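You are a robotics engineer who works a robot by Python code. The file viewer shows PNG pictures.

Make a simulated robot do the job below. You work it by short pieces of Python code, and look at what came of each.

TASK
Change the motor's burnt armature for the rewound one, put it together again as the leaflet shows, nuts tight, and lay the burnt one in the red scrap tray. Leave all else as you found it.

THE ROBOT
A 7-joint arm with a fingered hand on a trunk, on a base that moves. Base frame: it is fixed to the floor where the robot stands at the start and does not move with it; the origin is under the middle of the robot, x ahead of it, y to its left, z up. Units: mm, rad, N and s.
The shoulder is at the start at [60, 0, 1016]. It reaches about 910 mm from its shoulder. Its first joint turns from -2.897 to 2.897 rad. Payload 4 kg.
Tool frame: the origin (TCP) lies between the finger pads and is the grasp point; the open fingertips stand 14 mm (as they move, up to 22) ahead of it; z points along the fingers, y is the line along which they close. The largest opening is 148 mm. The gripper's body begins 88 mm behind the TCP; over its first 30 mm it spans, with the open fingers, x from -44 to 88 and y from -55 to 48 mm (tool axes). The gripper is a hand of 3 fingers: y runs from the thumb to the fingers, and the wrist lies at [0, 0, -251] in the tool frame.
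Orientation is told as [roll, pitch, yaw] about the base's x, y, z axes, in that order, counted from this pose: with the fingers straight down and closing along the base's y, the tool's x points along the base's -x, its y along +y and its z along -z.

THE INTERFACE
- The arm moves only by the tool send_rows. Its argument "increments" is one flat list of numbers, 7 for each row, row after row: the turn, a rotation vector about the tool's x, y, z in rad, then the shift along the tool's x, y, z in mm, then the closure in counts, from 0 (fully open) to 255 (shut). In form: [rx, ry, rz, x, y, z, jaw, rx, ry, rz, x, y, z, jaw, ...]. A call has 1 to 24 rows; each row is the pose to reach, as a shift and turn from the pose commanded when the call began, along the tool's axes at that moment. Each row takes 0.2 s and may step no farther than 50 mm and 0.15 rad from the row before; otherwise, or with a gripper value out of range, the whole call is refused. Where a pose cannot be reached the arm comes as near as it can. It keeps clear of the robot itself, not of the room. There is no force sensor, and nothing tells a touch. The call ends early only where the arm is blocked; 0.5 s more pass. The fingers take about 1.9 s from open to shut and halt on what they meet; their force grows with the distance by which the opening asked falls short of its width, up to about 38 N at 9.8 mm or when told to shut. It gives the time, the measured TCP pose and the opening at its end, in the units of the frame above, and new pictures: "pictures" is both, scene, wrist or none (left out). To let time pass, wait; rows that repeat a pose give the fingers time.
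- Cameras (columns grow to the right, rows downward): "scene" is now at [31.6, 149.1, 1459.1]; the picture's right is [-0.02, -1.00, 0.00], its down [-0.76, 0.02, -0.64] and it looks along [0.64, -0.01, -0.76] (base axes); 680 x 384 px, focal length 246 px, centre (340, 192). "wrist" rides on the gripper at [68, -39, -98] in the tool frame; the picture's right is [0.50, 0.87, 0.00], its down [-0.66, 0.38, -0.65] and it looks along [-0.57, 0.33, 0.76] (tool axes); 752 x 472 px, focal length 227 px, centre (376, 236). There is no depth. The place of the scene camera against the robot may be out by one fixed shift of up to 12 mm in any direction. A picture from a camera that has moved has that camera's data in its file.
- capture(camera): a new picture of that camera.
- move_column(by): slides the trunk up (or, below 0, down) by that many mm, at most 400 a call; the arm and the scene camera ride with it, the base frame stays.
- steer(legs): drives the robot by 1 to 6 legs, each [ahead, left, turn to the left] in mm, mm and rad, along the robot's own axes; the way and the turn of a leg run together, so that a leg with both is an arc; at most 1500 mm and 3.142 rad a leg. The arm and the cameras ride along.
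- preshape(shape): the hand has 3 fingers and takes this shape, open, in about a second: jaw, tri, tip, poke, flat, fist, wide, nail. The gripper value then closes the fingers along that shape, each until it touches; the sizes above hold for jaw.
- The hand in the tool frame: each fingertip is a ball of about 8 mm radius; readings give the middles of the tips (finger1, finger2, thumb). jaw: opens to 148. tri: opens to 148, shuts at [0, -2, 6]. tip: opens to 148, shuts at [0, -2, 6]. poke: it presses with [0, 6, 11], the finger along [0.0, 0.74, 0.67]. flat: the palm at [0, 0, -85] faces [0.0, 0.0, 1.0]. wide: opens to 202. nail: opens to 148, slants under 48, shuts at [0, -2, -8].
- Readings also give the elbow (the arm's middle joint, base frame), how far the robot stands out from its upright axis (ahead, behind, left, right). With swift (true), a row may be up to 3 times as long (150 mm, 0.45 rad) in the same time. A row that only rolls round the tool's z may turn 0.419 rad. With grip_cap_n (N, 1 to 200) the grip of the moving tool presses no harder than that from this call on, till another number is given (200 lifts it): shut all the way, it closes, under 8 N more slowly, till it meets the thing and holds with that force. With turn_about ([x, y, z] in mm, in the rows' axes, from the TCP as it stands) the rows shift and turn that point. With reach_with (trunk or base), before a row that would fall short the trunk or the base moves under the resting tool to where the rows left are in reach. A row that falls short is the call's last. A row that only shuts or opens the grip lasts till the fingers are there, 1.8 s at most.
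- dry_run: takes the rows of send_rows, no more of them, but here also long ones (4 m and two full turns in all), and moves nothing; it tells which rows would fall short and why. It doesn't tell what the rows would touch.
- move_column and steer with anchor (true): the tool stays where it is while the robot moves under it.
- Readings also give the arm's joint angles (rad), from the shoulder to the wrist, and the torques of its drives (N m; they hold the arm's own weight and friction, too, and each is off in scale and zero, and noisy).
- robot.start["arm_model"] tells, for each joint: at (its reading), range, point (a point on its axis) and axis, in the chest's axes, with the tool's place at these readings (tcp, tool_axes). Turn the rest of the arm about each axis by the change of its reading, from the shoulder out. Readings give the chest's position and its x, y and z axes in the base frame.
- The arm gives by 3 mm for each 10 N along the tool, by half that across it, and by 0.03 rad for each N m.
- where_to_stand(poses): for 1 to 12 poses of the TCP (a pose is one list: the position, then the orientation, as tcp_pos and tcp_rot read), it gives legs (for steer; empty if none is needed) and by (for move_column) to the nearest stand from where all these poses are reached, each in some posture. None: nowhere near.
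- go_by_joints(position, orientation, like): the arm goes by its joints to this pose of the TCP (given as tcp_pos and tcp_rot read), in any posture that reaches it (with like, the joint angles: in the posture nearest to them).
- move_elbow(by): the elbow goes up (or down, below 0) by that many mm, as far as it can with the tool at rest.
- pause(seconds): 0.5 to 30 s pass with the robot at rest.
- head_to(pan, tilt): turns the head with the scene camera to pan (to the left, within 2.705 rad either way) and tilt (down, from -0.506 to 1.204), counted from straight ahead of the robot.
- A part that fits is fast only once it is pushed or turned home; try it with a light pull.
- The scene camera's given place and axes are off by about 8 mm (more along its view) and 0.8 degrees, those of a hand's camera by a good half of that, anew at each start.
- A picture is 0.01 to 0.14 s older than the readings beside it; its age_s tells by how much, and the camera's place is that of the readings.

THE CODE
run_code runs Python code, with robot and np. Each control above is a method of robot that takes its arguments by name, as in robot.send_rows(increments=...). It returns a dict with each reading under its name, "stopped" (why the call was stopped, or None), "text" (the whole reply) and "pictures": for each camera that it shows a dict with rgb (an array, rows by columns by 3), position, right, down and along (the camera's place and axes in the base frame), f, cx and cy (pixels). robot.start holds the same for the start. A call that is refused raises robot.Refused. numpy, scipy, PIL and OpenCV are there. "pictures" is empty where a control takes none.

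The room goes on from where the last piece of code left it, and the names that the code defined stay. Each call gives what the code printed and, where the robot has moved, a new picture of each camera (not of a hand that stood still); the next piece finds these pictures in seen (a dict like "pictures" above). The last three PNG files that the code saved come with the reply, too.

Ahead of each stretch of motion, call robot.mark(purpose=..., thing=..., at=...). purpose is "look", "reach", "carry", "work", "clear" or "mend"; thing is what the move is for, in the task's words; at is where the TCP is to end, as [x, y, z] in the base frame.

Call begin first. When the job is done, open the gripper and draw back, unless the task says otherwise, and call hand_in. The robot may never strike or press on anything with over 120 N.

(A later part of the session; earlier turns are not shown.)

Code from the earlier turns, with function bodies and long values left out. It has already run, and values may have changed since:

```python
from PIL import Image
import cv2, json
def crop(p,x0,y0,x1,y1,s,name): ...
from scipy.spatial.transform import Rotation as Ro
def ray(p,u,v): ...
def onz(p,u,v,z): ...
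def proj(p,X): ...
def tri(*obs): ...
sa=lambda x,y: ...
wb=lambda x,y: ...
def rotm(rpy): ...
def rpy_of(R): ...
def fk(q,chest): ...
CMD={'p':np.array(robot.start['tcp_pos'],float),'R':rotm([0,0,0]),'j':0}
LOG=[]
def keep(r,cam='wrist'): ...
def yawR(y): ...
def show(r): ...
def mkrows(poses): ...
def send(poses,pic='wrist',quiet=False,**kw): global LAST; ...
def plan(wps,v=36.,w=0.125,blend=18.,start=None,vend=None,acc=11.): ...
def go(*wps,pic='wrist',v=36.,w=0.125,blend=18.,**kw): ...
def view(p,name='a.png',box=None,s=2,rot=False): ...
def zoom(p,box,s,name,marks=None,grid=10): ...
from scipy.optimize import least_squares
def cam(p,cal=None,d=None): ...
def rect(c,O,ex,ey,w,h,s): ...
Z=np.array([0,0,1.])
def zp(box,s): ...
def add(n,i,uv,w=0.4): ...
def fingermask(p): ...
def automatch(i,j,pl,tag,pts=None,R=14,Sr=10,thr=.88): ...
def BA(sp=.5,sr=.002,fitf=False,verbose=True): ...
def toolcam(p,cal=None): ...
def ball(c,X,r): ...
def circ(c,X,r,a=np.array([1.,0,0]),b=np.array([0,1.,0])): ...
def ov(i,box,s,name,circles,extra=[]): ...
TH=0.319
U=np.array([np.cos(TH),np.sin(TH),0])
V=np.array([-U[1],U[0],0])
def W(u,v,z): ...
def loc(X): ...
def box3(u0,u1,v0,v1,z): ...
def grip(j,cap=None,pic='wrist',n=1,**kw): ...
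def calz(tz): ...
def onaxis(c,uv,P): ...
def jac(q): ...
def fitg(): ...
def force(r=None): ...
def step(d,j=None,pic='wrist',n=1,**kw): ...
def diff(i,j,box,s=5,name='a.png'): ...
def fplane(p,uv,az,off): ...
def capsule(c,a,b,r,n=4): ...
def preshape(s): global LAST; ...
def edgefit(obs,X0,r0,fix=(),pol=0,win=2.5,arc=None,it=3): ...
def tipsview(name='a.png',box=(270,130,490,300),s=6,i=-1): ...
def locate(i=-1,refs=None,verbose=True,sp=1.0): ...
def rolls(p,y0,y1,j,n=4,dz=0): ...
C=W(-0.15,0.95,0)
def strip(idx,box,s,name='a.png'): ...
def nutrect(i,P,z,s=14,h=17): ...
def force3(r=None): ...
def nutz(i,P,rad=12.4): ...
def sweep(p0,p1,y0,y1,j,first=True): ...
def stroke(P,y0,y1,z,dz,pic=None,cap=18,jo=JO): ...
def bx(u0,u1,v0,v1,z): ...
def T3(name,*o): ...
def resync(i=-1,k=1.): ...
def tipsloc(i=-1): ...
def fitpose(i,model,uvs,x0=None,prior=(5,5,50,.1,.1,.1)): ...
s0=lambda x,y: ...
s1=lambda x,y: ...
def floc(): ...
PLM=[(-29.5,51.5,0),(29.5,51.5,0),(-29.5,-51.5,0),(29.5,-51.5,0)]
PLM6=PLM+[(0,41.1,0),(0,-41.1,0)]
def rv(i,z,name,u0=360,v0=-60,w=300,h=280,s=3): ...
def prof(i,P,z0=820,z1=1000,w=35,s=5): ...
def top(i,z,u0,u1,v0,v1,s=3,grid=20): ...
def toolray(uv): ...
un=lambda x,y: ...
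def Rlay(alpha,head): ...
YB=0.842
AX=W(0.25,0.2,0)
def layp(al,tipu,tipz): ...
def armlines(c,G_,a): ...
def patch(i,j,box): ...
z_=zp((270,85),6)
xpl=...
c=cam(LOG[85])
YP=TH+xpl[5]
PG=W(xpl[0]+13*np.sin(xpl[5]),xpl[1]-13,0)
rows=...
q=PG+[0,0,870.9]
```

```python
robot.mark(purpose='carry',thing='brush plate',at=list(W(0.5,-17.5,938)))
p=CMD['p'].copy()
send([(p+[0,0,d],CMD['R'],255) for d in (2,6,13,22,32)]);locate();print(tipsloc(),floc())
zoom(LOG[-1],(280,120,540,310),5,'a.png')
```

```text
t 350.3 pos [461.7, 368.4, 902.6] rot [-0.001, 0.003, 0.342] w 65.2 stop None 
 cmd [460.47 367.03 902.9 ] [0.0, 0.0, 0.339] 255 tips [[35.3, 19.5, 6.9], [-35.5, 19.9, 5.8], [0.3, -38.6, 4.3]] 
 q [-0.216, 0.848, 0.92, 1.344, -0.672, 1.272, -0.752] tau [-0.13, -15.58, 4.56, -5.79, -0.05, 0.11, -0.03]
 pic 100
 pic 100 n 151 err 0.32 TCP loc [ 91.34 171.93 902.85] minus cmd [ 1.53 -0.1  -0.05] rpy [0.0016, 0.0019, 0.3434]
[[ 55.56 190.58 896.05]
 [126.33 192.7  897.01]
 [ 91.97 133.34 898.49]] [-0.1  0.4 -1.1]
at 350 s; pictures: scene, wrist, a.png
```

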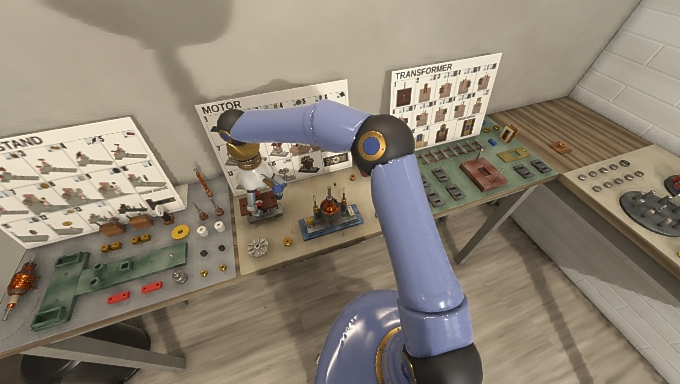

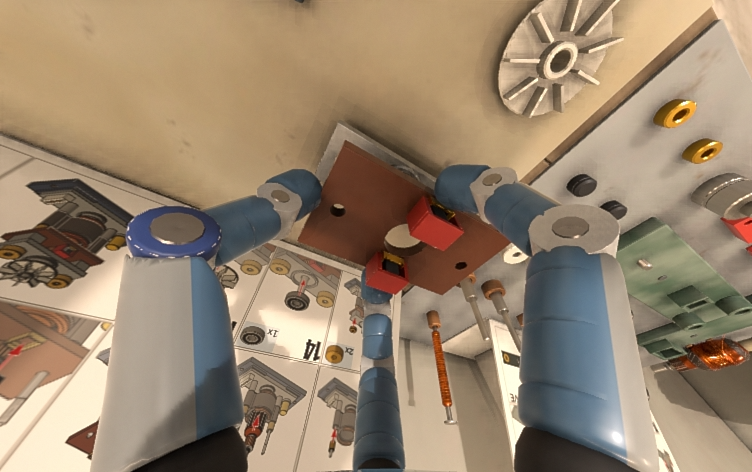

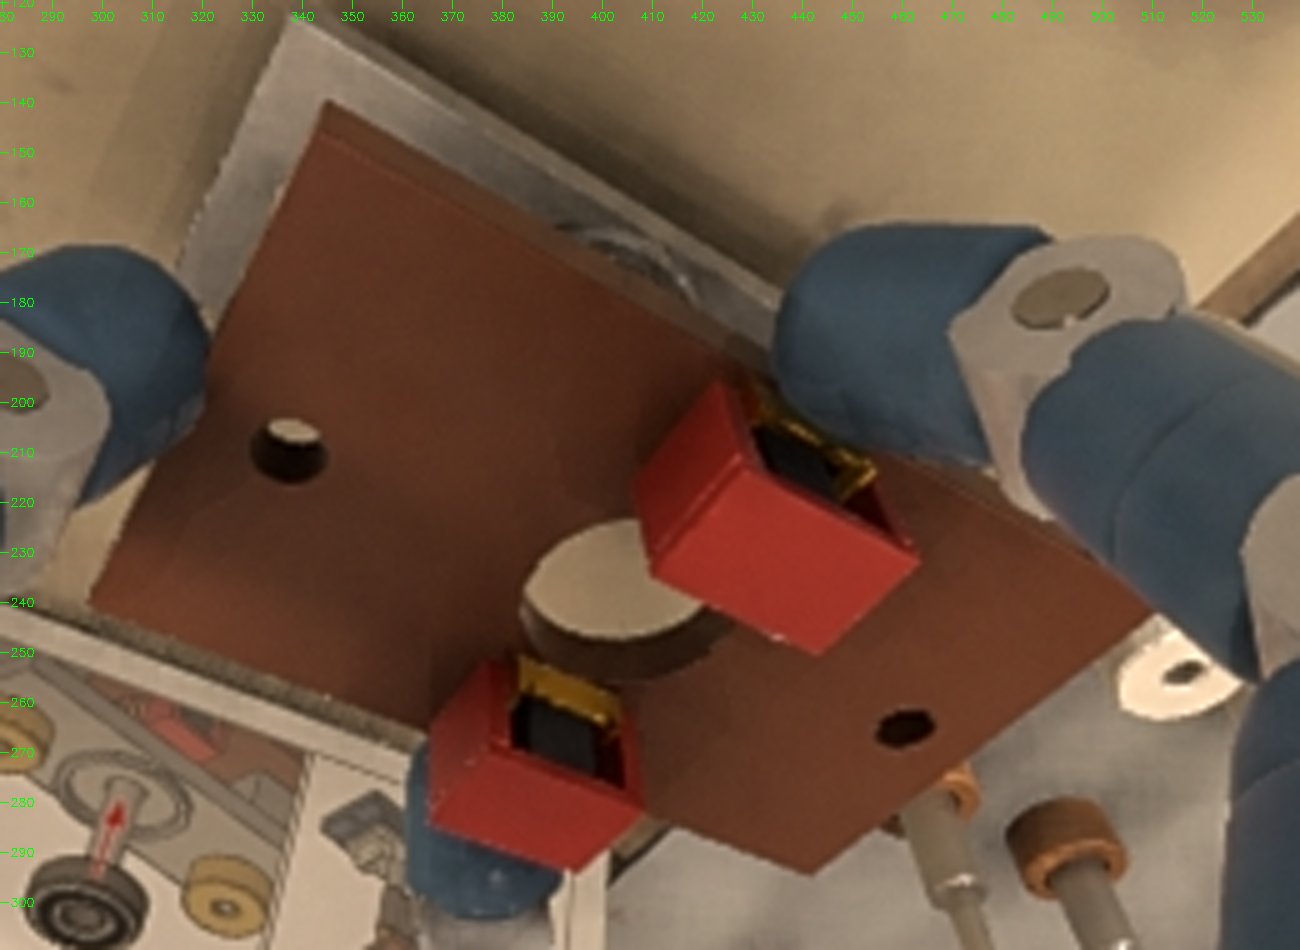

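```python
Bm=np.array([U,V,Z]).T
def linefit(i,segs,circs,x0,win=2.0,it=4,show_=None,prior=(3,3,3,.05,.05,.05)):
    """refine a part's pose on image edges: segs [(P0,P1)], circs [(centre,r,a0,a1)] in part axes"""
    c=cam(LOG[i]);I=cv2.GaussianBlur(np.log(LOG[i]['rgb'].astype(np.float32)+20),(0,0),.55);x=np.array(x0,float);x00=x.copy()
    P=[];T=[]
    for a,b in segs:
        a=np.array(a,float);b=np.array(b,float);n=int(np.linalg.norm(b-a)/1.0)+2
        for k in np.linspace(0,1,n): P.append(a+(b-a)*k);T.append((b-a)/np.linalg.norm(b-a))
    for ce,r,a0,a1 in circs:
        for a in np.radians(np.arange(a0,a1,max(4,40/r))): P.append(np.array(ce)+r*np.array([np.cos(a),np.sin(a),0]));T.append([-np.sin(a),np.cos(a),0])
    P=np.array(P);T=np.array(T);pts=lambda x,P:C+(Ro.from_rotvec(x[3:]).apply(P)+x[:3])@Bm.T
    for _ in range(it):
        u=proj(c,pts(x,P));t=proj(c,pts(x,P+.1*T))-u;n=np.c_[t[:,1],-t[:,0]];n/=np.linalg.norm(n,axis=1,keepdims=True)
        s=np.arange(-win,win+.01,.125);q=(u[:,None]+s[None,:,None]*n[:,None]).astype(np.float32)
        v=cv2.remap(I,q[...,0],q[...,1],cv2.INTER_CUBIC);g=np.linalg.norm(np.gradient(v,axis=1),axis=2);g=cv2.blur(g,(5,1));k=g.argmax(1)
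        ok=(k>1)&(k<len(s)-2)&(g.max(1)>.008);Q=q[np.arange(len(k)),k][ok]
        o=least_squares(lambda y:np.r_[((proj(c,pts(y,P[ok]))-Q)*n[ok]).sum(1)/.3,(y-x00)/prior],x,loss='soft_l1',x_scale=[1,1,1,.02,.02,.02]);x=o.x
    print(' edges',ok.sum(),'of',len(P),'med',np.round(np.median(abs(o.fun[:-6]))*.3,2),'pose',x[:3],np.round(x[3:],4).tolist())
    if show_: zoom(LOG[i],show_[0],show_[1],show_[2],[m for m in proj(c,pts(x,P))[::2]])
    return x
def inhand(i,x):
    p=LOG[i];return p['Rt'].T@(C+Bm@x[:3]-p['T']),p['Rt'].T@Bm@Ro.from_rotvec(x[3:]).as_matrix()
def partpose(i,ih):
    p=LOG[i];return np.r_[loc(p['T']+p['Rt']@ih[0]),Ro.from_matrix(Bm.T@p['Rt']@ih[1]).as_rotvec()]
def handfor(ih,u,v,z,yaw):
    R=Bm@Ro.from_rotvec([0,0,yaw]).as_matrix()@ih[1].T;return W(u,v,z)-R@ih[0],R
z_=zp((280,120),5)
M=PLM6[1:]+[(-27.5,-10,15),(-27.5,10,15),(-14,10,15),(-14,-10,15),(14,10,15),(27.5,10,15),(27.5,-10,15)]
x=fitpose(100,M,[z_(*q) for q in((810,875),(316,130),(88,602),(905,728),(289,451),(750,462),(920,560),(820,655),(650,570),(645,805),(575,872),(428,820))],[90,190,901,0,0,.02])
PSEG=[((29.5,-50,0),(29.5,-5,0)),((29.5,28,0),(29.5,50,0)),((28,51.5,0),(-20,51.5,0)),((-28,-51.5,0),(-10,-51.5,0)),((12,-51.5,0),(28,-51.5,0)),((-29.5,-50,-6.5),(-29.5,-8,-6.5)),
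      ((-26,10,15),(-15,10,15)),((-14,9,15),(-14,-9,15)),((15,10,15),(26,10,15)),((27.5,9,15),(27.5,-9,15))]
PCIR=[((0,41.1,0),3.5,0,360),((0,-41.1,0),3.5,0,360),((0,0,0),12,200,300)]
x=linefit(100,PSEG,PCIR,x,show_=((280,120,540,310),5,'a.png'))
ihP=inhand(100,x);print(ihP[0]);hp,hR=handfor(ihP,.4,-.25,936.5,.009);print(loc(hp),rpy_of(hR).round(4).tolist())
```

```text
pose [ 90.61 189.98 902.19] [-0.006, -0.002, 0.013] err 0.95
 edges 350 of 358 med 0.24 pose [ 90.24 189.67 903.15] [-0.0089, 0.0007, 0.011]
[ 0.67 17.76 -0.27]
[  1.47 -17.98 936.04] [0.0104, 0.0011, 0.3414]
at 350 s; pictures: a.png
```

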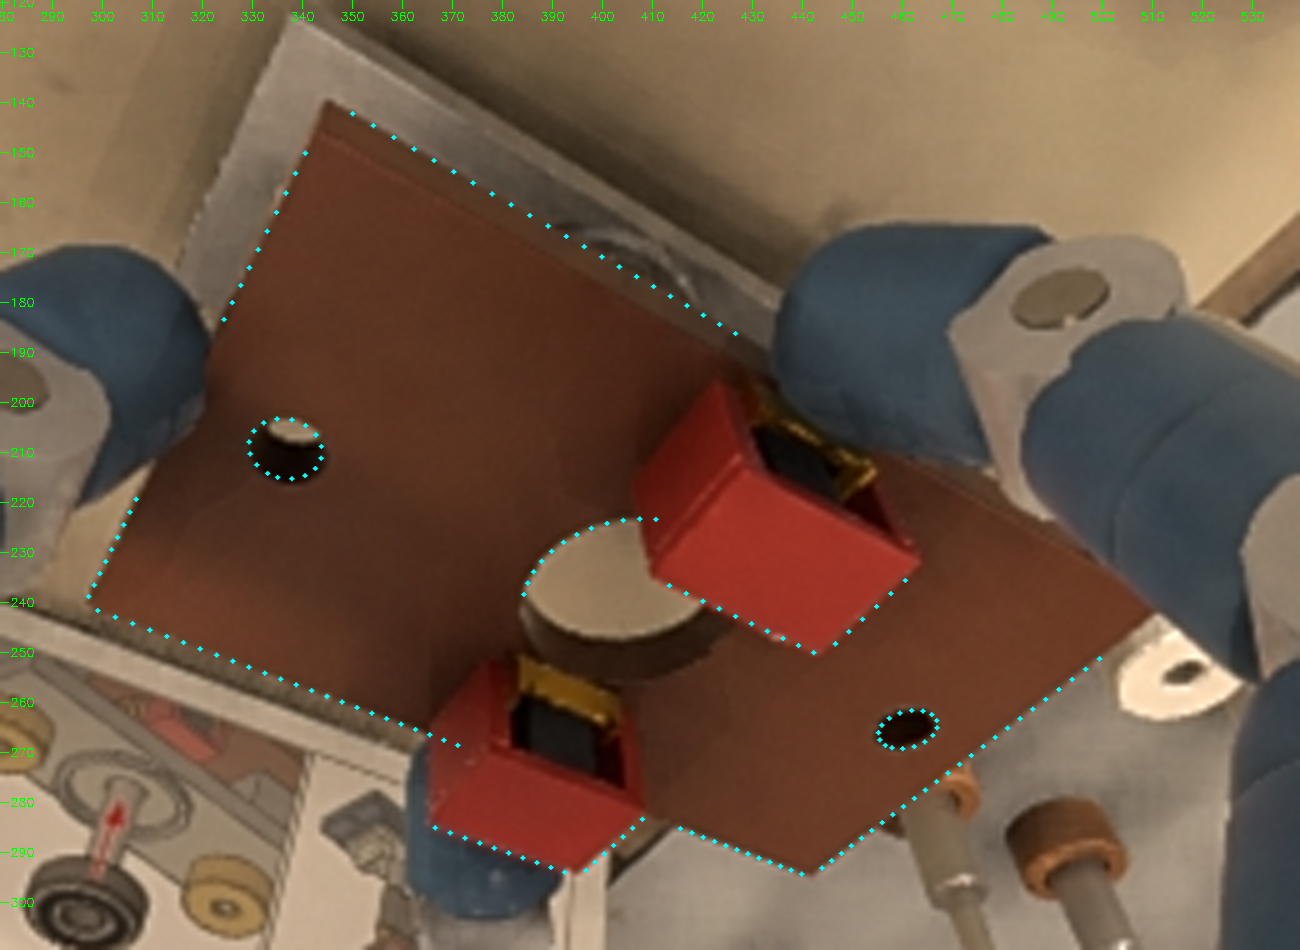

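```python
S2=[((29.5,-50,0),(29.5,-22,0)),((29.5,28,0),(29.5,36,0)),((28,51.5,0),(12,51.5,0)),((-28,-51.5,0),(-12,-51.5,0)),((14,-51.5,0),(28,-51.5,0)),((-29.5,-50,-6.5),(-29.5,5,-6.5)),
      ((-26,10,15),(-15,10,15)),((-14,9,15),(-14,-9,15)),((27.5,-3,15),(27.5,-9,15))]
for i in(79,80,81):
    x=linefit(i,S2,[],[.4,-.25,936.5 if i<81 else 946.8,0,0,.009],prior=(3,3,.3,.01,.01,.05),show_=((230,100,520,330),4,'a.png') if i==80 else None)
# studs: silhouettes of the shanks in several views
def studfit(ids,P0,zs,r=2.6):
    obs=[]
    for i in ids:
        c=cam(LOG[i]);I=cv2.GaussianBlur(np.log(LOG[i]['rgb'].astype(np.float32)+20),(0,0),.55)
        e=P0-c['position'];e[2]=0;e/=np.linalg.norm(e);t=np.cross(Z,e);s=np.arange(-6,6.01,.05)
        X=P0+s[None,:,None]*t+zs[:,None,None]*Z;q=proj(c,X).astype(np.float32)
        v=cv2.remap(I,q[...,0],q[...,1],cv2.INTER_CUBIC);g=np.linalg.norm(np.gradient(v,axis=1),axis=2);g=np.median(g,0);g=np.convolve(g,np.ones(5)/5,'same')
        a=s[(s<-1.7)&(s>-4)][g[(s<-1.7)&(s>-4)].argmax()];b=s[(s>1.7)&(s<4)][g[(s>1.7)&(s<4)].argmax()]
        obs.append((t@U,t@V,(a+b)/2,(b-a)/2,i))
    o=np.array(obs);print(np.round(o,2));d=np.linalg.lstsq(o[:,:2],o[:,2],rcond=None)[0];return loc(P0)[:2]+d
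print('R',studfit([82,86,87,93,94,95,97],W(.8,-41.2,0),np.arange(962,972,.5)))
print('L',studfit([82,86,87,92,93,95,97],W(0,40.7,0),np.arange(962,972,.5)))
```

```text
edges 173 of 190 med 0.3 pose [ -0.21   0.85 937.57] [-0.0002, 0.008, 0.0032]
 edges 151 of 190 med 0.19 pose [ -1.2    0.26 938.54] [0.0001, 0.0178, 0.0107]
 edges 178 of 190 med 0.25 pose [  0.21  -0.01 948.04] [-0.0064, -0.001, 0.0097]
[[ 0.83  0.56  0.85  2.7  82.  ]
 [-0.53  0.85  0.37  2.97 86.  ]
 [-0.55  0.84  0.75  3.25 87.  ]
 [-0.81 -0.59 -0.65  2.45 93.  ]
 [-0.54  0.84  0.8   3.2  94.  ]
 [-0.58  0.82  0.52  3.12 95.  ]
 [-0.54  0.84  0.37  2.87 97.  ]]
R [  1.1  -40.33]
[[-0.52  0.85 -0.38  2.12 82.  ]
 [-0.94  0.33 -0.5   2.9  86.  ]
 [-0.95  0.32  0.37  2.07 87.  ]
 [-0.9  -0.43  0.07  1.77 92.  ]
 [-0.9  -0.43  0.1   1.8  93.  ]
 [-0.95  0.31 -0.63  3.07 95.  ]
 [-0.95  0.32 -0.8   3.15 97.  ]]
L [ 0.2  40.23]
at 350 s; pictures: a.png
```

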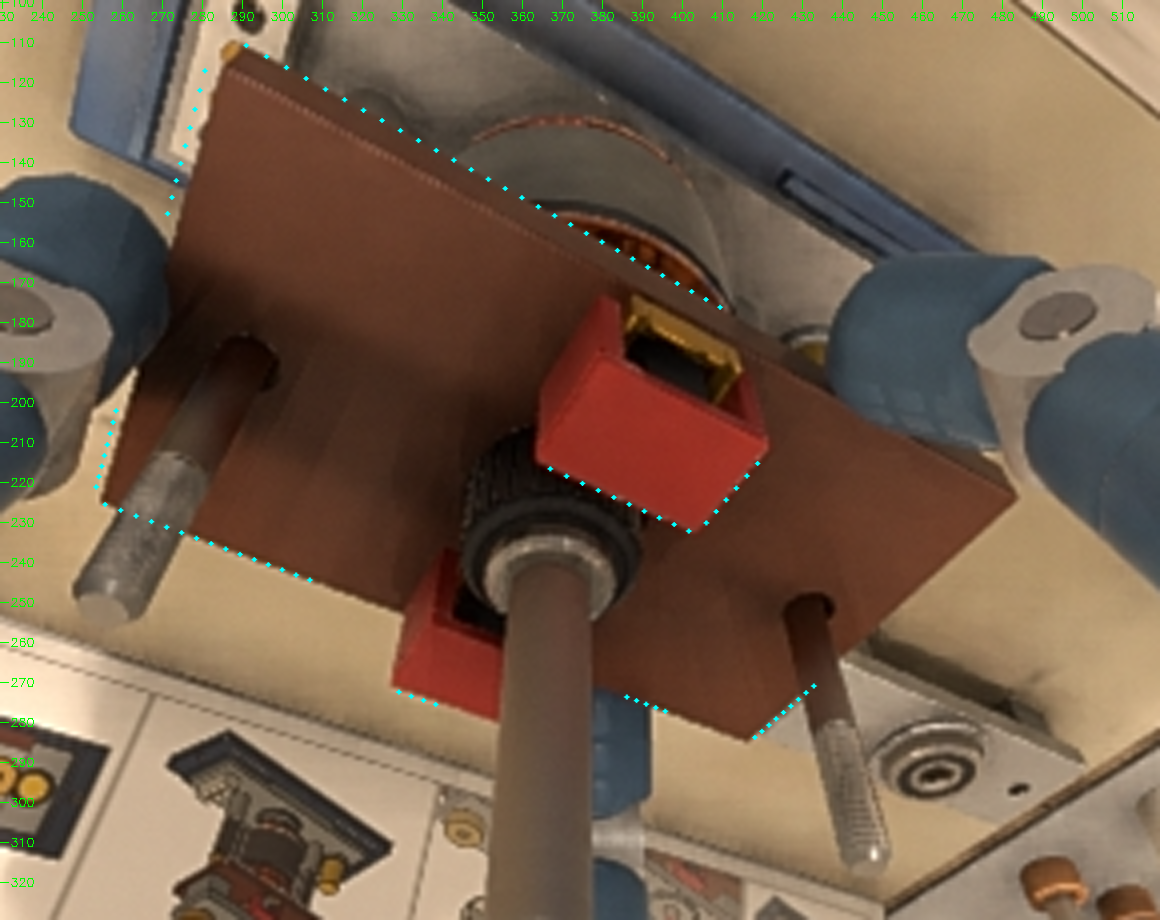

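```python
def boxedges(i,x,dims,test,win=2.5):
    """silhouette edge points of a box (top at 0) gated by a colour test on the inner side"""
    c=cam(LOG[i]);p=LOG[i]
    I=cv2.GaussianBlur(p['rgb'].astype(np.float32),(0,0),.5)
    Rm=Bm@Ro.from_rotvec(x[3:]).as_matrix();O=C+Bm@x[:3];cc=Rm.T@(c['position']-O);w,l,t=dims
    lo=np.array([-w,-l,-t]);hi=np.array([w,l,0]);out=[]
    for ax in range(3):
        a,b=[k for k in range(3) if k!=ax]
        for sa in(0,1):
            for sb in(0,1):
                fa=(cc[a]>hi[a]) if sa else (cc[a]<lo[a]);fb=(cc[b]>hi[b]) if sb else (cc[b]<lo[b])
                if fa==fb: continue
                for k in np.arange(lo[ax]+1.5,hi[ax]-1.4,1.5):
                    f=np.zeros(3);f[ax]=(k-lo[ax])/(hi[ax]-lo[ax]);f[a]=sa;f[b]=sb
                    P=lo+f*(hi-lo);X=O+Rm@P
                    if (X-c['position'])@c['along']<20: continue
                    u=proj(c,X)
                    if not(8<u[0]<743 and 8<u[1]<463): continue
                    tt=proj(c,X+Rm[:,ax]*.1)-u;n=np.array([tt[1],-tt[0]]);n/=np.linalg.norm(n)
                    if n@(proj(c,O+Rm@((lo+hi)/2))-u)>0:n=-n
                    s=np.arange(-win-1,win+1.01,.125);q=(u+s[:,None]*n).astype(np.float32)
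                    v=cv2.remap(I,q[None,:,0],q[None,:,1],cv2.INTER_CUBIC)[0];vi=v[:5].mean(0);vo=v[-5:].mean(0)
                    if not test(vi,vo): continue
                    y=(v-vi)@(vo-vi)/((vo-vi)@(vo-vi));g=np.convolve(np.gradient(y),np.ones(5)/5,'same');kk=g.argmax()
                    if not 8<kk<len(s)-9 or g[kk]<.035: continue
                    ww=np.clip(g[kk-8:kk+9],0,None);out.append((i,f,u+n*(ww@s[kk-8:kk+9]/ww.sum()),n))
    return out
isbrown=lambda v:1.4<v[0]/(v[1]+1)<2.3 and 1.1<v[1]/(v[2]+1)<1.9 and v[0]<175
tb=lambda vi,vo:isbrown(vi) and vo[0]/(vo[1]+1)<1.32 and np.linalg.norm(vi-vo)>25
def boxfit(groups,x0s,dims,test,fixd=False,it=3,prior=(5,5,5,.02,.02,.05),verbose=True):
    xs=[np.array(x,float) for x in x0s];d=np.array(dims,float);n=len(xs)
    for _ in range(it):
        E=[[ (i,boxedges(i,xs[g],d,test)) for i in ids] for g,ids in enumerate(groups)]
        E=[[(cam(LOG[i]),np.array([e[1] for e in es]),np.array([e[2] for e in es]),np.array([e[3] for e in es]),i) for i,es in gg if len(es)>5] for gg in E]
        def res(y):
            dd=d if fixd else y[-3:];lo=np.array([-dd[0],-dd[1],-dd[2]]);hi=np.array([dd[0],dd[1],0]);r=[]
            for g,gg in enumerate(E):
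                x=y[6*g:6*g+6];Rm=Bm@Ro.from_rotvec(x[3:]).as_matrix();O=C+Bm@x[:3]
                for c,f,q,nn,i in gg: r.append(((proj(c,O+(lo+f*(hi-lo))@Rm.T)-q)*nn).sum(1)/.3)
                r.append((x-x0s[g])/prior)
            return np.concatenate(r)
        o=least_squares(res,np.r_[np.concatenate(xs),[] if fixd else d],loss='soft_l1',x_scale='jac');xs=[o.x[6*g:6*g+6] for g in range(n)]
        if not fixd:d=o.x[-3:]
    if verbose:
        print('dims',d,'med',np.round(np.median(abs(o.fun))*.3,2))
        for gg,x in zip(E,xs): print('  ',[(e[4],len(e[1])) for e in gg],x[:3],np.round(x[3:],4).tolist())
    return xs,d
for i in(1,2,3,6,10,20,46,47,48,49,59,63,64,68,71,79):
    if 'T' not in LOG[i] and 'd' not in LOG[i]: locate(i,verbose=False)
xs,PD=boxfit([[1,2,3,6,10,20,46,47,48,49,59,64],[71,79],[85,98]],[[0,0,936.5,0,0,.005],[0.3,0,936.5,0,0,.009],[89.6,185,869.5,0,0,.02]],[29.5,51.5,6.5],tb)
```

```text
dims [29.62 51.56  7.91] med 0.18
   [(1, 43), (2, 70), (3, 67), (6, 75), (10, 73), (20, 76), (46, 62), (48, 7), (49, 59), (59, 49), (64, 45)] [  0.03  -0.26 936.39] [0.0054, 0.0194, 0.0081]
   [(71, 72), (79, 155)] [  0.39   0.73 936.78] [0.0065, 0.0005, 0.0061]
   [(85, 157), (98, 115)] [ 89.45 184.92 870.27] [0.0022, 0.009, 0.0173]
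at 350 s; pictures: none, as the robot has not moved
```

```python
xs,_=boxfit([[100]],[[90.5,190,902.3,-.006,0,.013]],PD,tb,fixd=True)
def crops(ids,P,z,rs=(2.0,3.0),h=7,s=22):
    return np.hstack([(lambda I:(cv2.putText(I,str(i),(5,20),0,.6,(0,255,0),2),I)[1])((lambda I:[cv2.circle(I,(h*s,h*s),int(r*s),(0,255,255),1,cv2.LINE_AA) for r in rs] and I)(rect(cam(LOG[i]),P+[0,0,z]+U*h+V*h,-V,-U,2*h,2*h,s)[0].copy())) for i in ids])
SR=W(.8,-40.6,0);SL=W(0.1,40.6,0)
Image.fromarray(np.vstack([crops([79,80,82,93,94,95],SR,976,rs=(2.,)),crops([79,80,82,93,94,95],SL,976,rs=(2.,)),crops([49,59,64,68,71,75],SR,976,rs=(2.,)),crops([46,59,64,68,71,86],SL,976,rs=(2.,))])).save('a.png')
```

```text
dims [29.62 51.56  7.91] med 0.14
   [(100, 128)] [ 90.98 190.27 902.44] [-0.0051, 0.0016, 0.0127]
at 350 s; pictures: a.png
```

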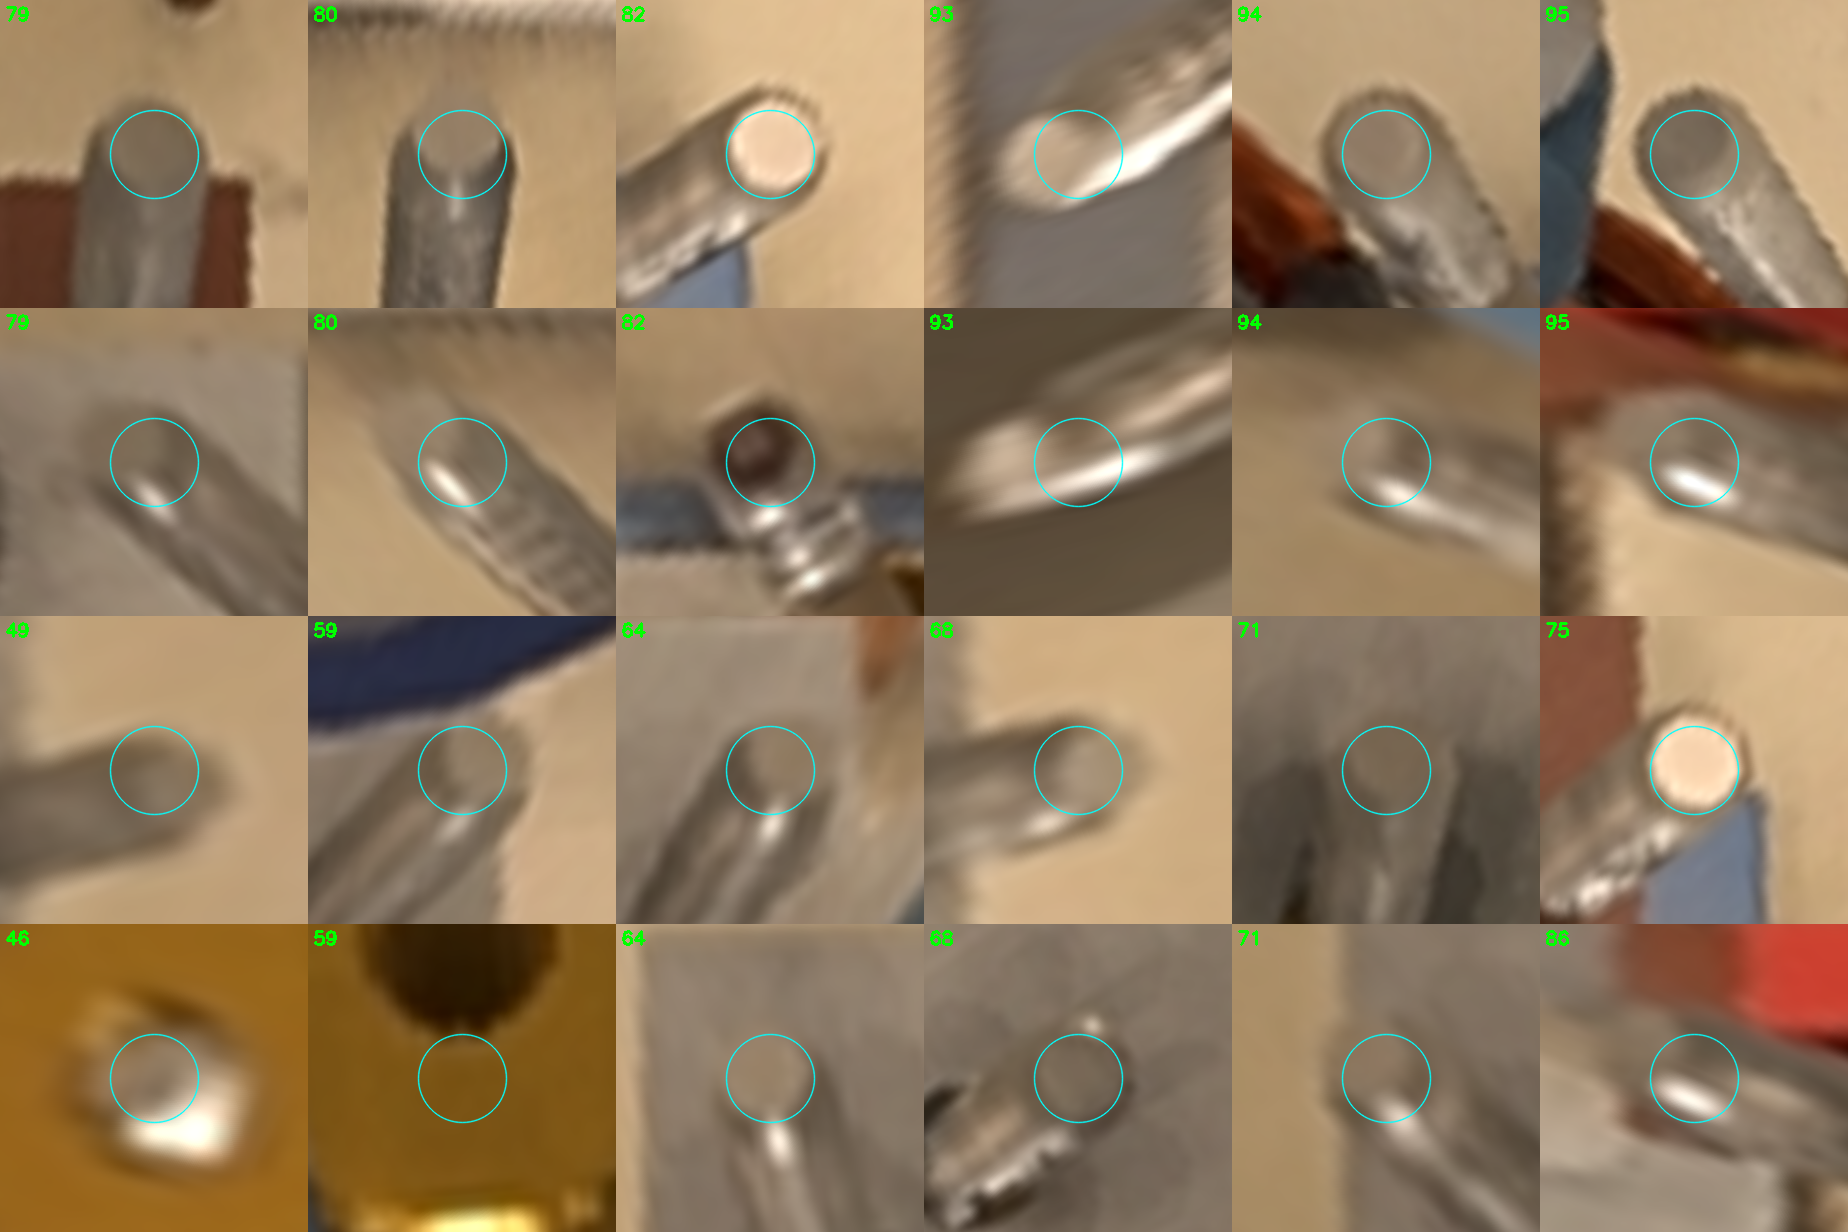

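```python
ihP=inhand(100,xs[0]);TGT=(.6,.1,.009)
hp,hR=handfor(ihP,TGT[0],TGT[1],987,TGT[2]);print(loc(hp),rpy_of(hR).round(4).tolist())
go((W(85,160,985),hR,255),(W(45,80,1026),hR,255),(hp+[0,0,37],hR,255,26),(hp,hR,255,10),v=30,blend=22)
locate();i=len(LOG)-1
xs,_=boxfit([[i]],[partpose(i,ihP)],PD,tb,fixd=True);print(partpose(i,ihP),floc())
def showpart(i,x,box,s,name,dims=None,holes=41.,rh=3.5,extra=[]):
    w,l,t=PD if dims is None else dims;c=cam(LOG[i]);Rm=Bm@Ro.from_rotvec(x[3:]).as_matrix();O=C+Bm@x[:3]
    m=[proj(c,O+np.array([(-w,l,0),(w,l,0),(w,-l,0),(-w,-l,0),(-w,l,0)])@Rm.T)]+[circ(c,O+Rm@[0,k*holes,0],rh) for k in(1,-1)]
    zoom(LOG[i],box,s,name,m+[circ(c,X,r) for X,r in extra])
showpart(i,xs[0],(280,120,540,310),5,'a.png',extra=[(AX+[0,0,995.5],4.4)])
```

```text
[  0.9  -18.24 987.31] [0.0067, 0.0003, 0.3397]
t 353.9 pos [437.1, 159.9, 986.1] rot [0.01, -0.003, 0.345] w 64.4 stop None 
 cmd [435.72 158.47 987.31] [0.007, 0.0, 0.34] 255.0 tips [[35.3, 19.5, 6.9], [-35.7, 21.6, 6.7], [0.2, -37.9, 5.1]] 
 q [0.565, 0.394, 1.194, 1.813, -0.384, 1.197, -1.169] tau [-0.03, -7.97, 2.7, -6.17, -0.08, -0.03, 0.04]
 pic 101
 pic 101 n 778 err 0.19 TCP loc [  2.46 -18.63 985.73] minus cmd [ 1.57 -0.39 -1.59] rpy [0.008, -0.0035, 0.3416]
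dims [29.62 51.56  7.91] med 0.15
   [(101, 134)] [  2.13   0.66 985.51] [-0.0024, -0.0014, 0.0098]
[  2.13  -0.29 985.44   0.    -0.     0.01] [-0.2  0.4 -0.7]
at 354 s; pictures: scene, wrist, a.png
```

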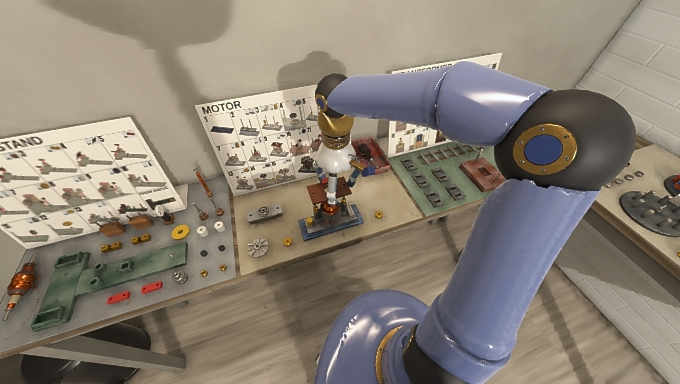

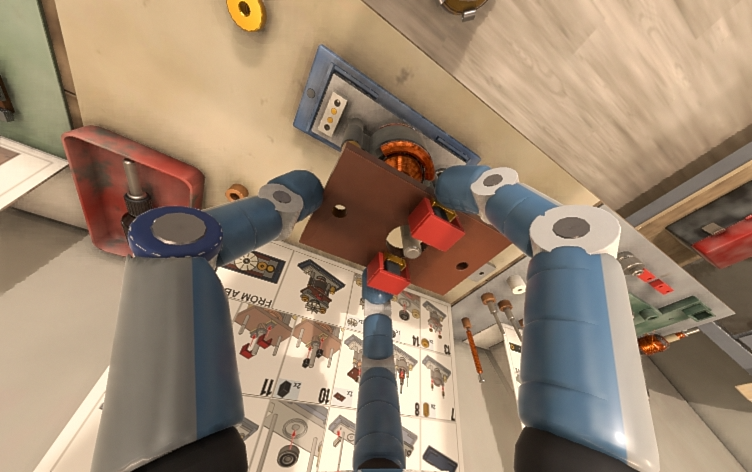

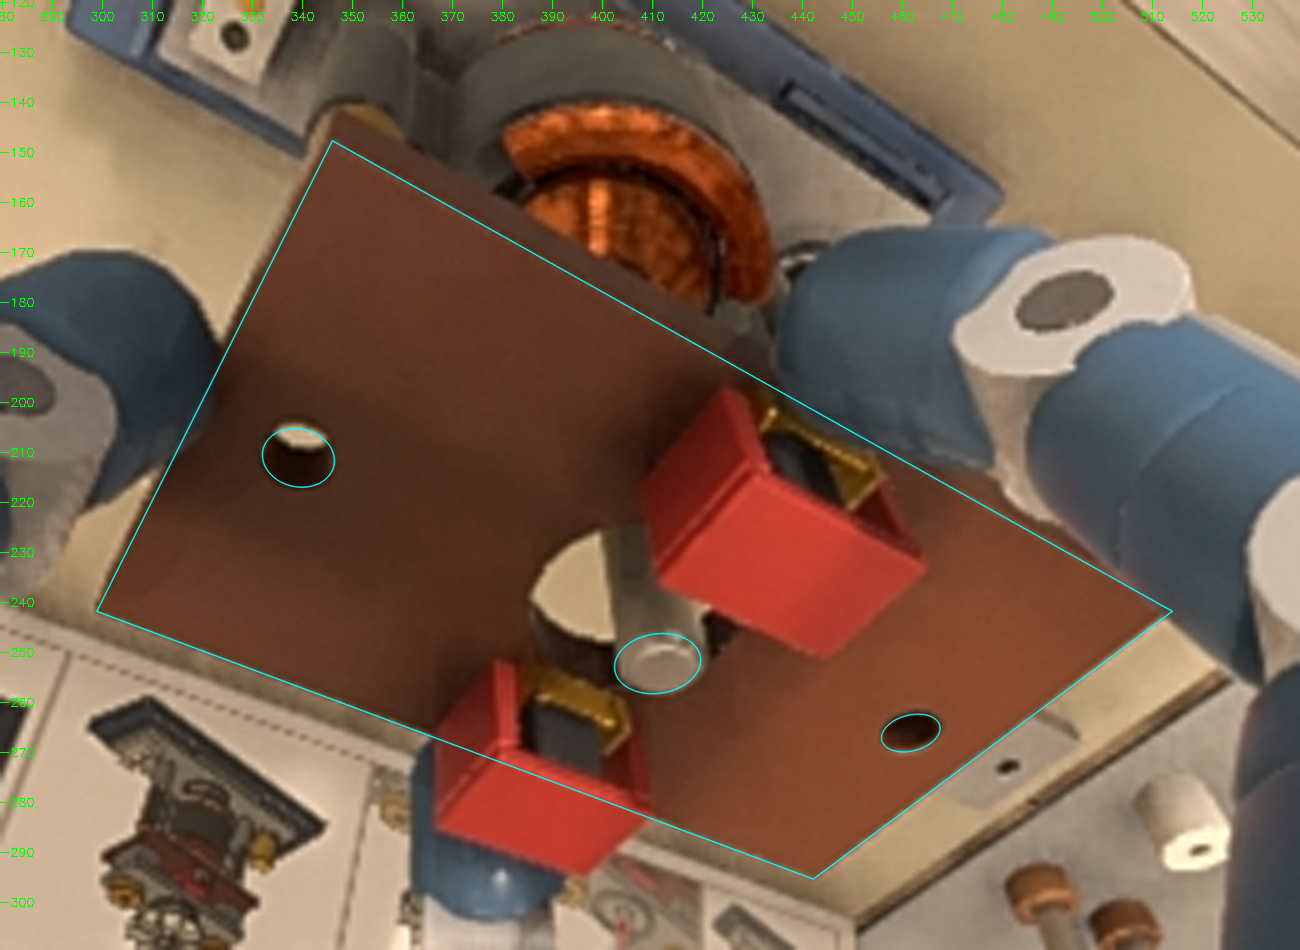

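```python
ihP=inhand(101,xs[0])
p=CMD['p']-1.55*U-.45*V
send([(p,CMD['R'],255),(p+[0,0,-1],CMD['R'],255),(p+[0,0,-3],CMD['R'],255),(p+[0,0,-5.5],CMD['R'],255),(p+[0,0,-8],CMD['R'],255)])
locate();i=len(LOG)-1
xs,_=boxfit([[i]],[partpose(i,ihP)],PD,tb,fixd=True);print(partpose(i,ihP),floc())
showpart(i,xs[0],(280,120,540,310),5,'a.png',extra=[(AX+[0,0,995.5],4.4)])
```

```text
t 355.2 pos [436.4, 156.5, 977.5] rot [0.01, -0.003, 0.343] w 64.0 stop None 
 cmd [434.39 157.56 979.31] [0.007, 0.0, 0.34] 255 tips [[35.0, 20.8, 5.1], [-35.7, 21.6, 6.7], [0.2, -37.9, 5.1]] 
 q [0.564, 0.396, 1.187, 1.836, -0.389, 1.173, -1.162] tau [0.22, -8.51, 2.97, -6.21, -0.03, -0.05, 0.01]
 pic 102
 pic 102 n 769 err 0.2 TCP loc [  0.65 -18.2  977.67] minus cmd [ 1.31  0.49 -1.64] rpy [0.0084, -0.0034, 0.3412]
dims [29.62 51.56  7.91] med 0.17
   [(102, 128)] [  0.36   1.29 977.43] [-0.0021, -0.0023, 0.0083]
[  0.33   1.09 977.47  -0.    -0.     0.01] [-0.   0.2 -1.8]
at 355 s; pictures: scene, wrist, a.png
```

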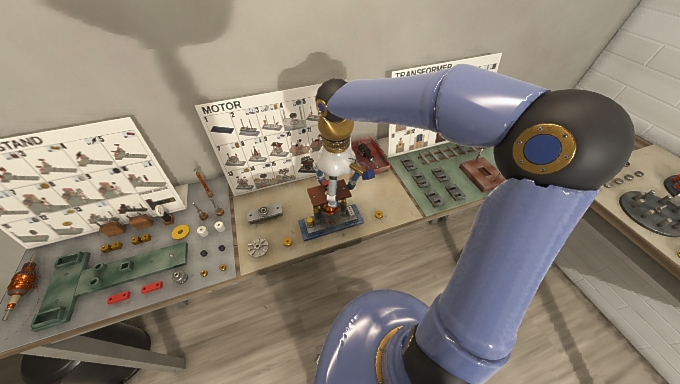

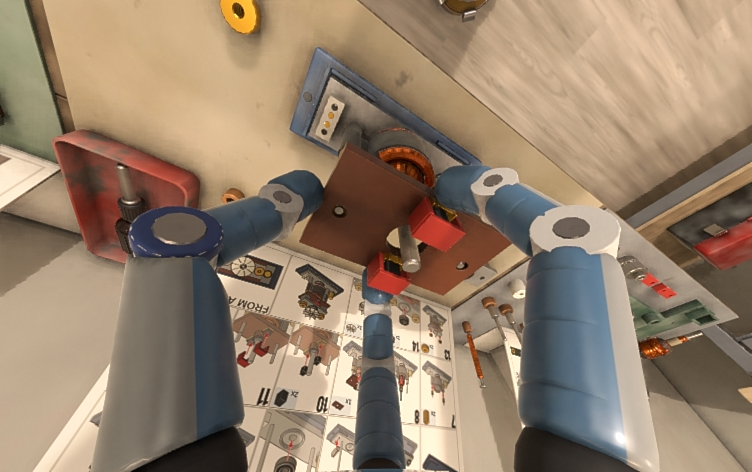

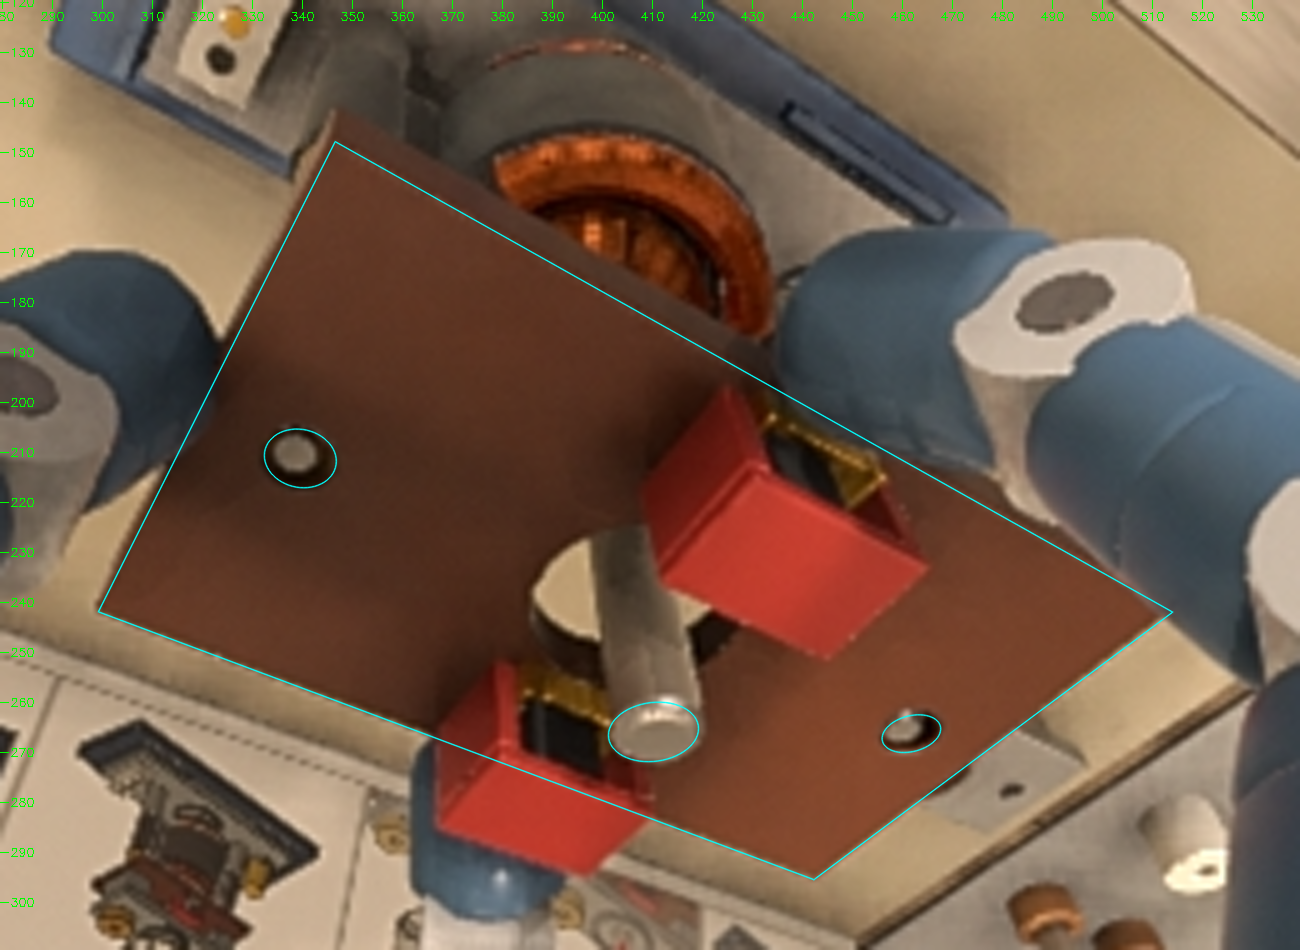

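```python
p=CMD['p']-1.0*V+.1*U
go((p+[0,0,-4],None,255,5),(p+[0,0,-18],None,255,6),(p+[0,0,-41.6],None,255,4),blend=1)
locate();i=len(LOG)-1
xs,_=boxfit([[i]],[partpose(i,ihP)],PD,tb,fixd=True);print(partpose(i,ihP),floc())
showpart(i,xs[0],(280,120,540,350),4,'a.png',extra=[(AX+[0,0,995.5],4.4)])
```

```text
t 357.4 pos [437.3, 156.3, 937.2] rot [0.01, -0.003, 0.343] w 63.5 stop None 
 cmd [434.8  156.64 937.71] [0.007, 0.0, 0.34] 255.0 tips [[35.0, 20.8, 5.1], [-35.2, 21.5, 5.7], [-1.0, -36.5, 5.6]] 
 q [0.525, 0.459, 1.145, 1.911, -0.468, 1.072, -1.101] tau [0.02, -8.8, 3.33, -5.02, 0.25, 0.14, 0.01]
 pic 103
 pic 103 n 478 err 0.31 TCP loc [  0.55 -19.95 936.67] minus cmd [ 1.11 -0.26 -1.04] rpy [0.0079, -0.0036, 0.3414]
dims [29.62 51.56  7.91] med 0.12
   [(103, 113)] [  0.46   0.45 936.57] [0.001, -0.003, 0.0073]
[  0.22  -0.66 936.46  -0.    -0.     0.01] [ 1.2 -0.4 -0.6]
at 357 s; pictures: scene, wrist, a.png
```

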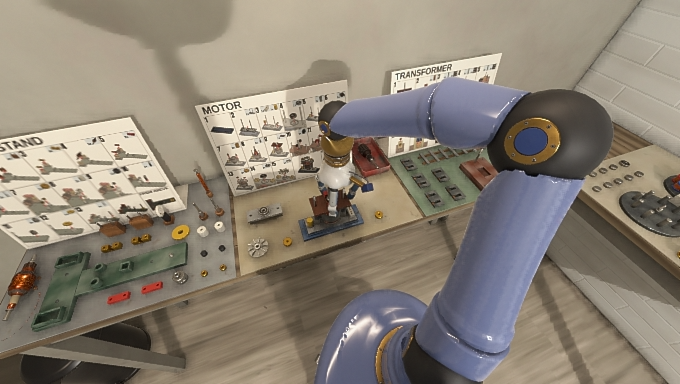

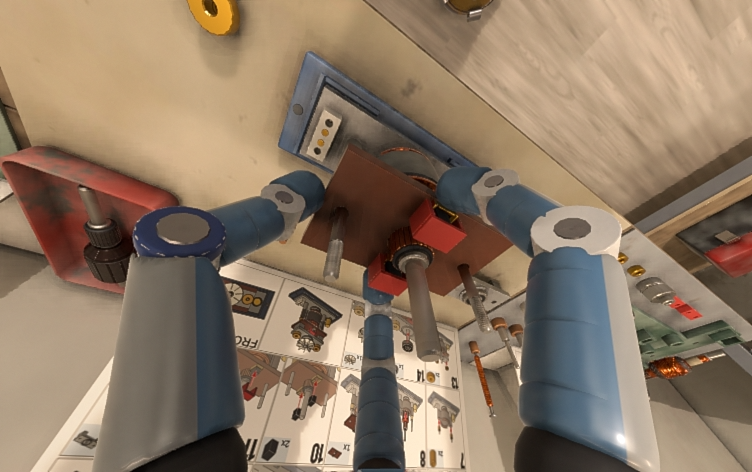

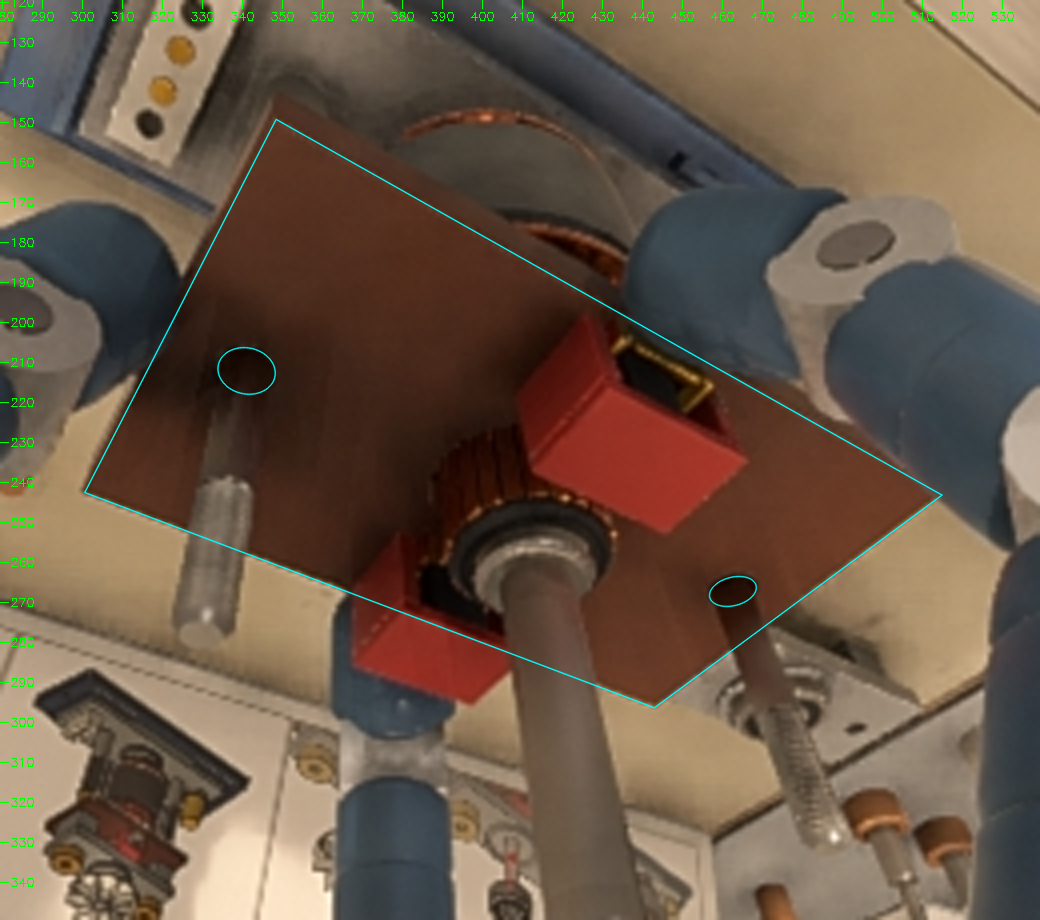

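```python
zoom(LOG[78],(280,90,480,260),6,'a.png')
zoom(LOG[75],(270,110,500,310),5,'b.png')
zoom(LOG[89],(220,380,360,472),8,'c.png')
```

```text
at 357 s; pictures: a.png, b.png, c.png
```

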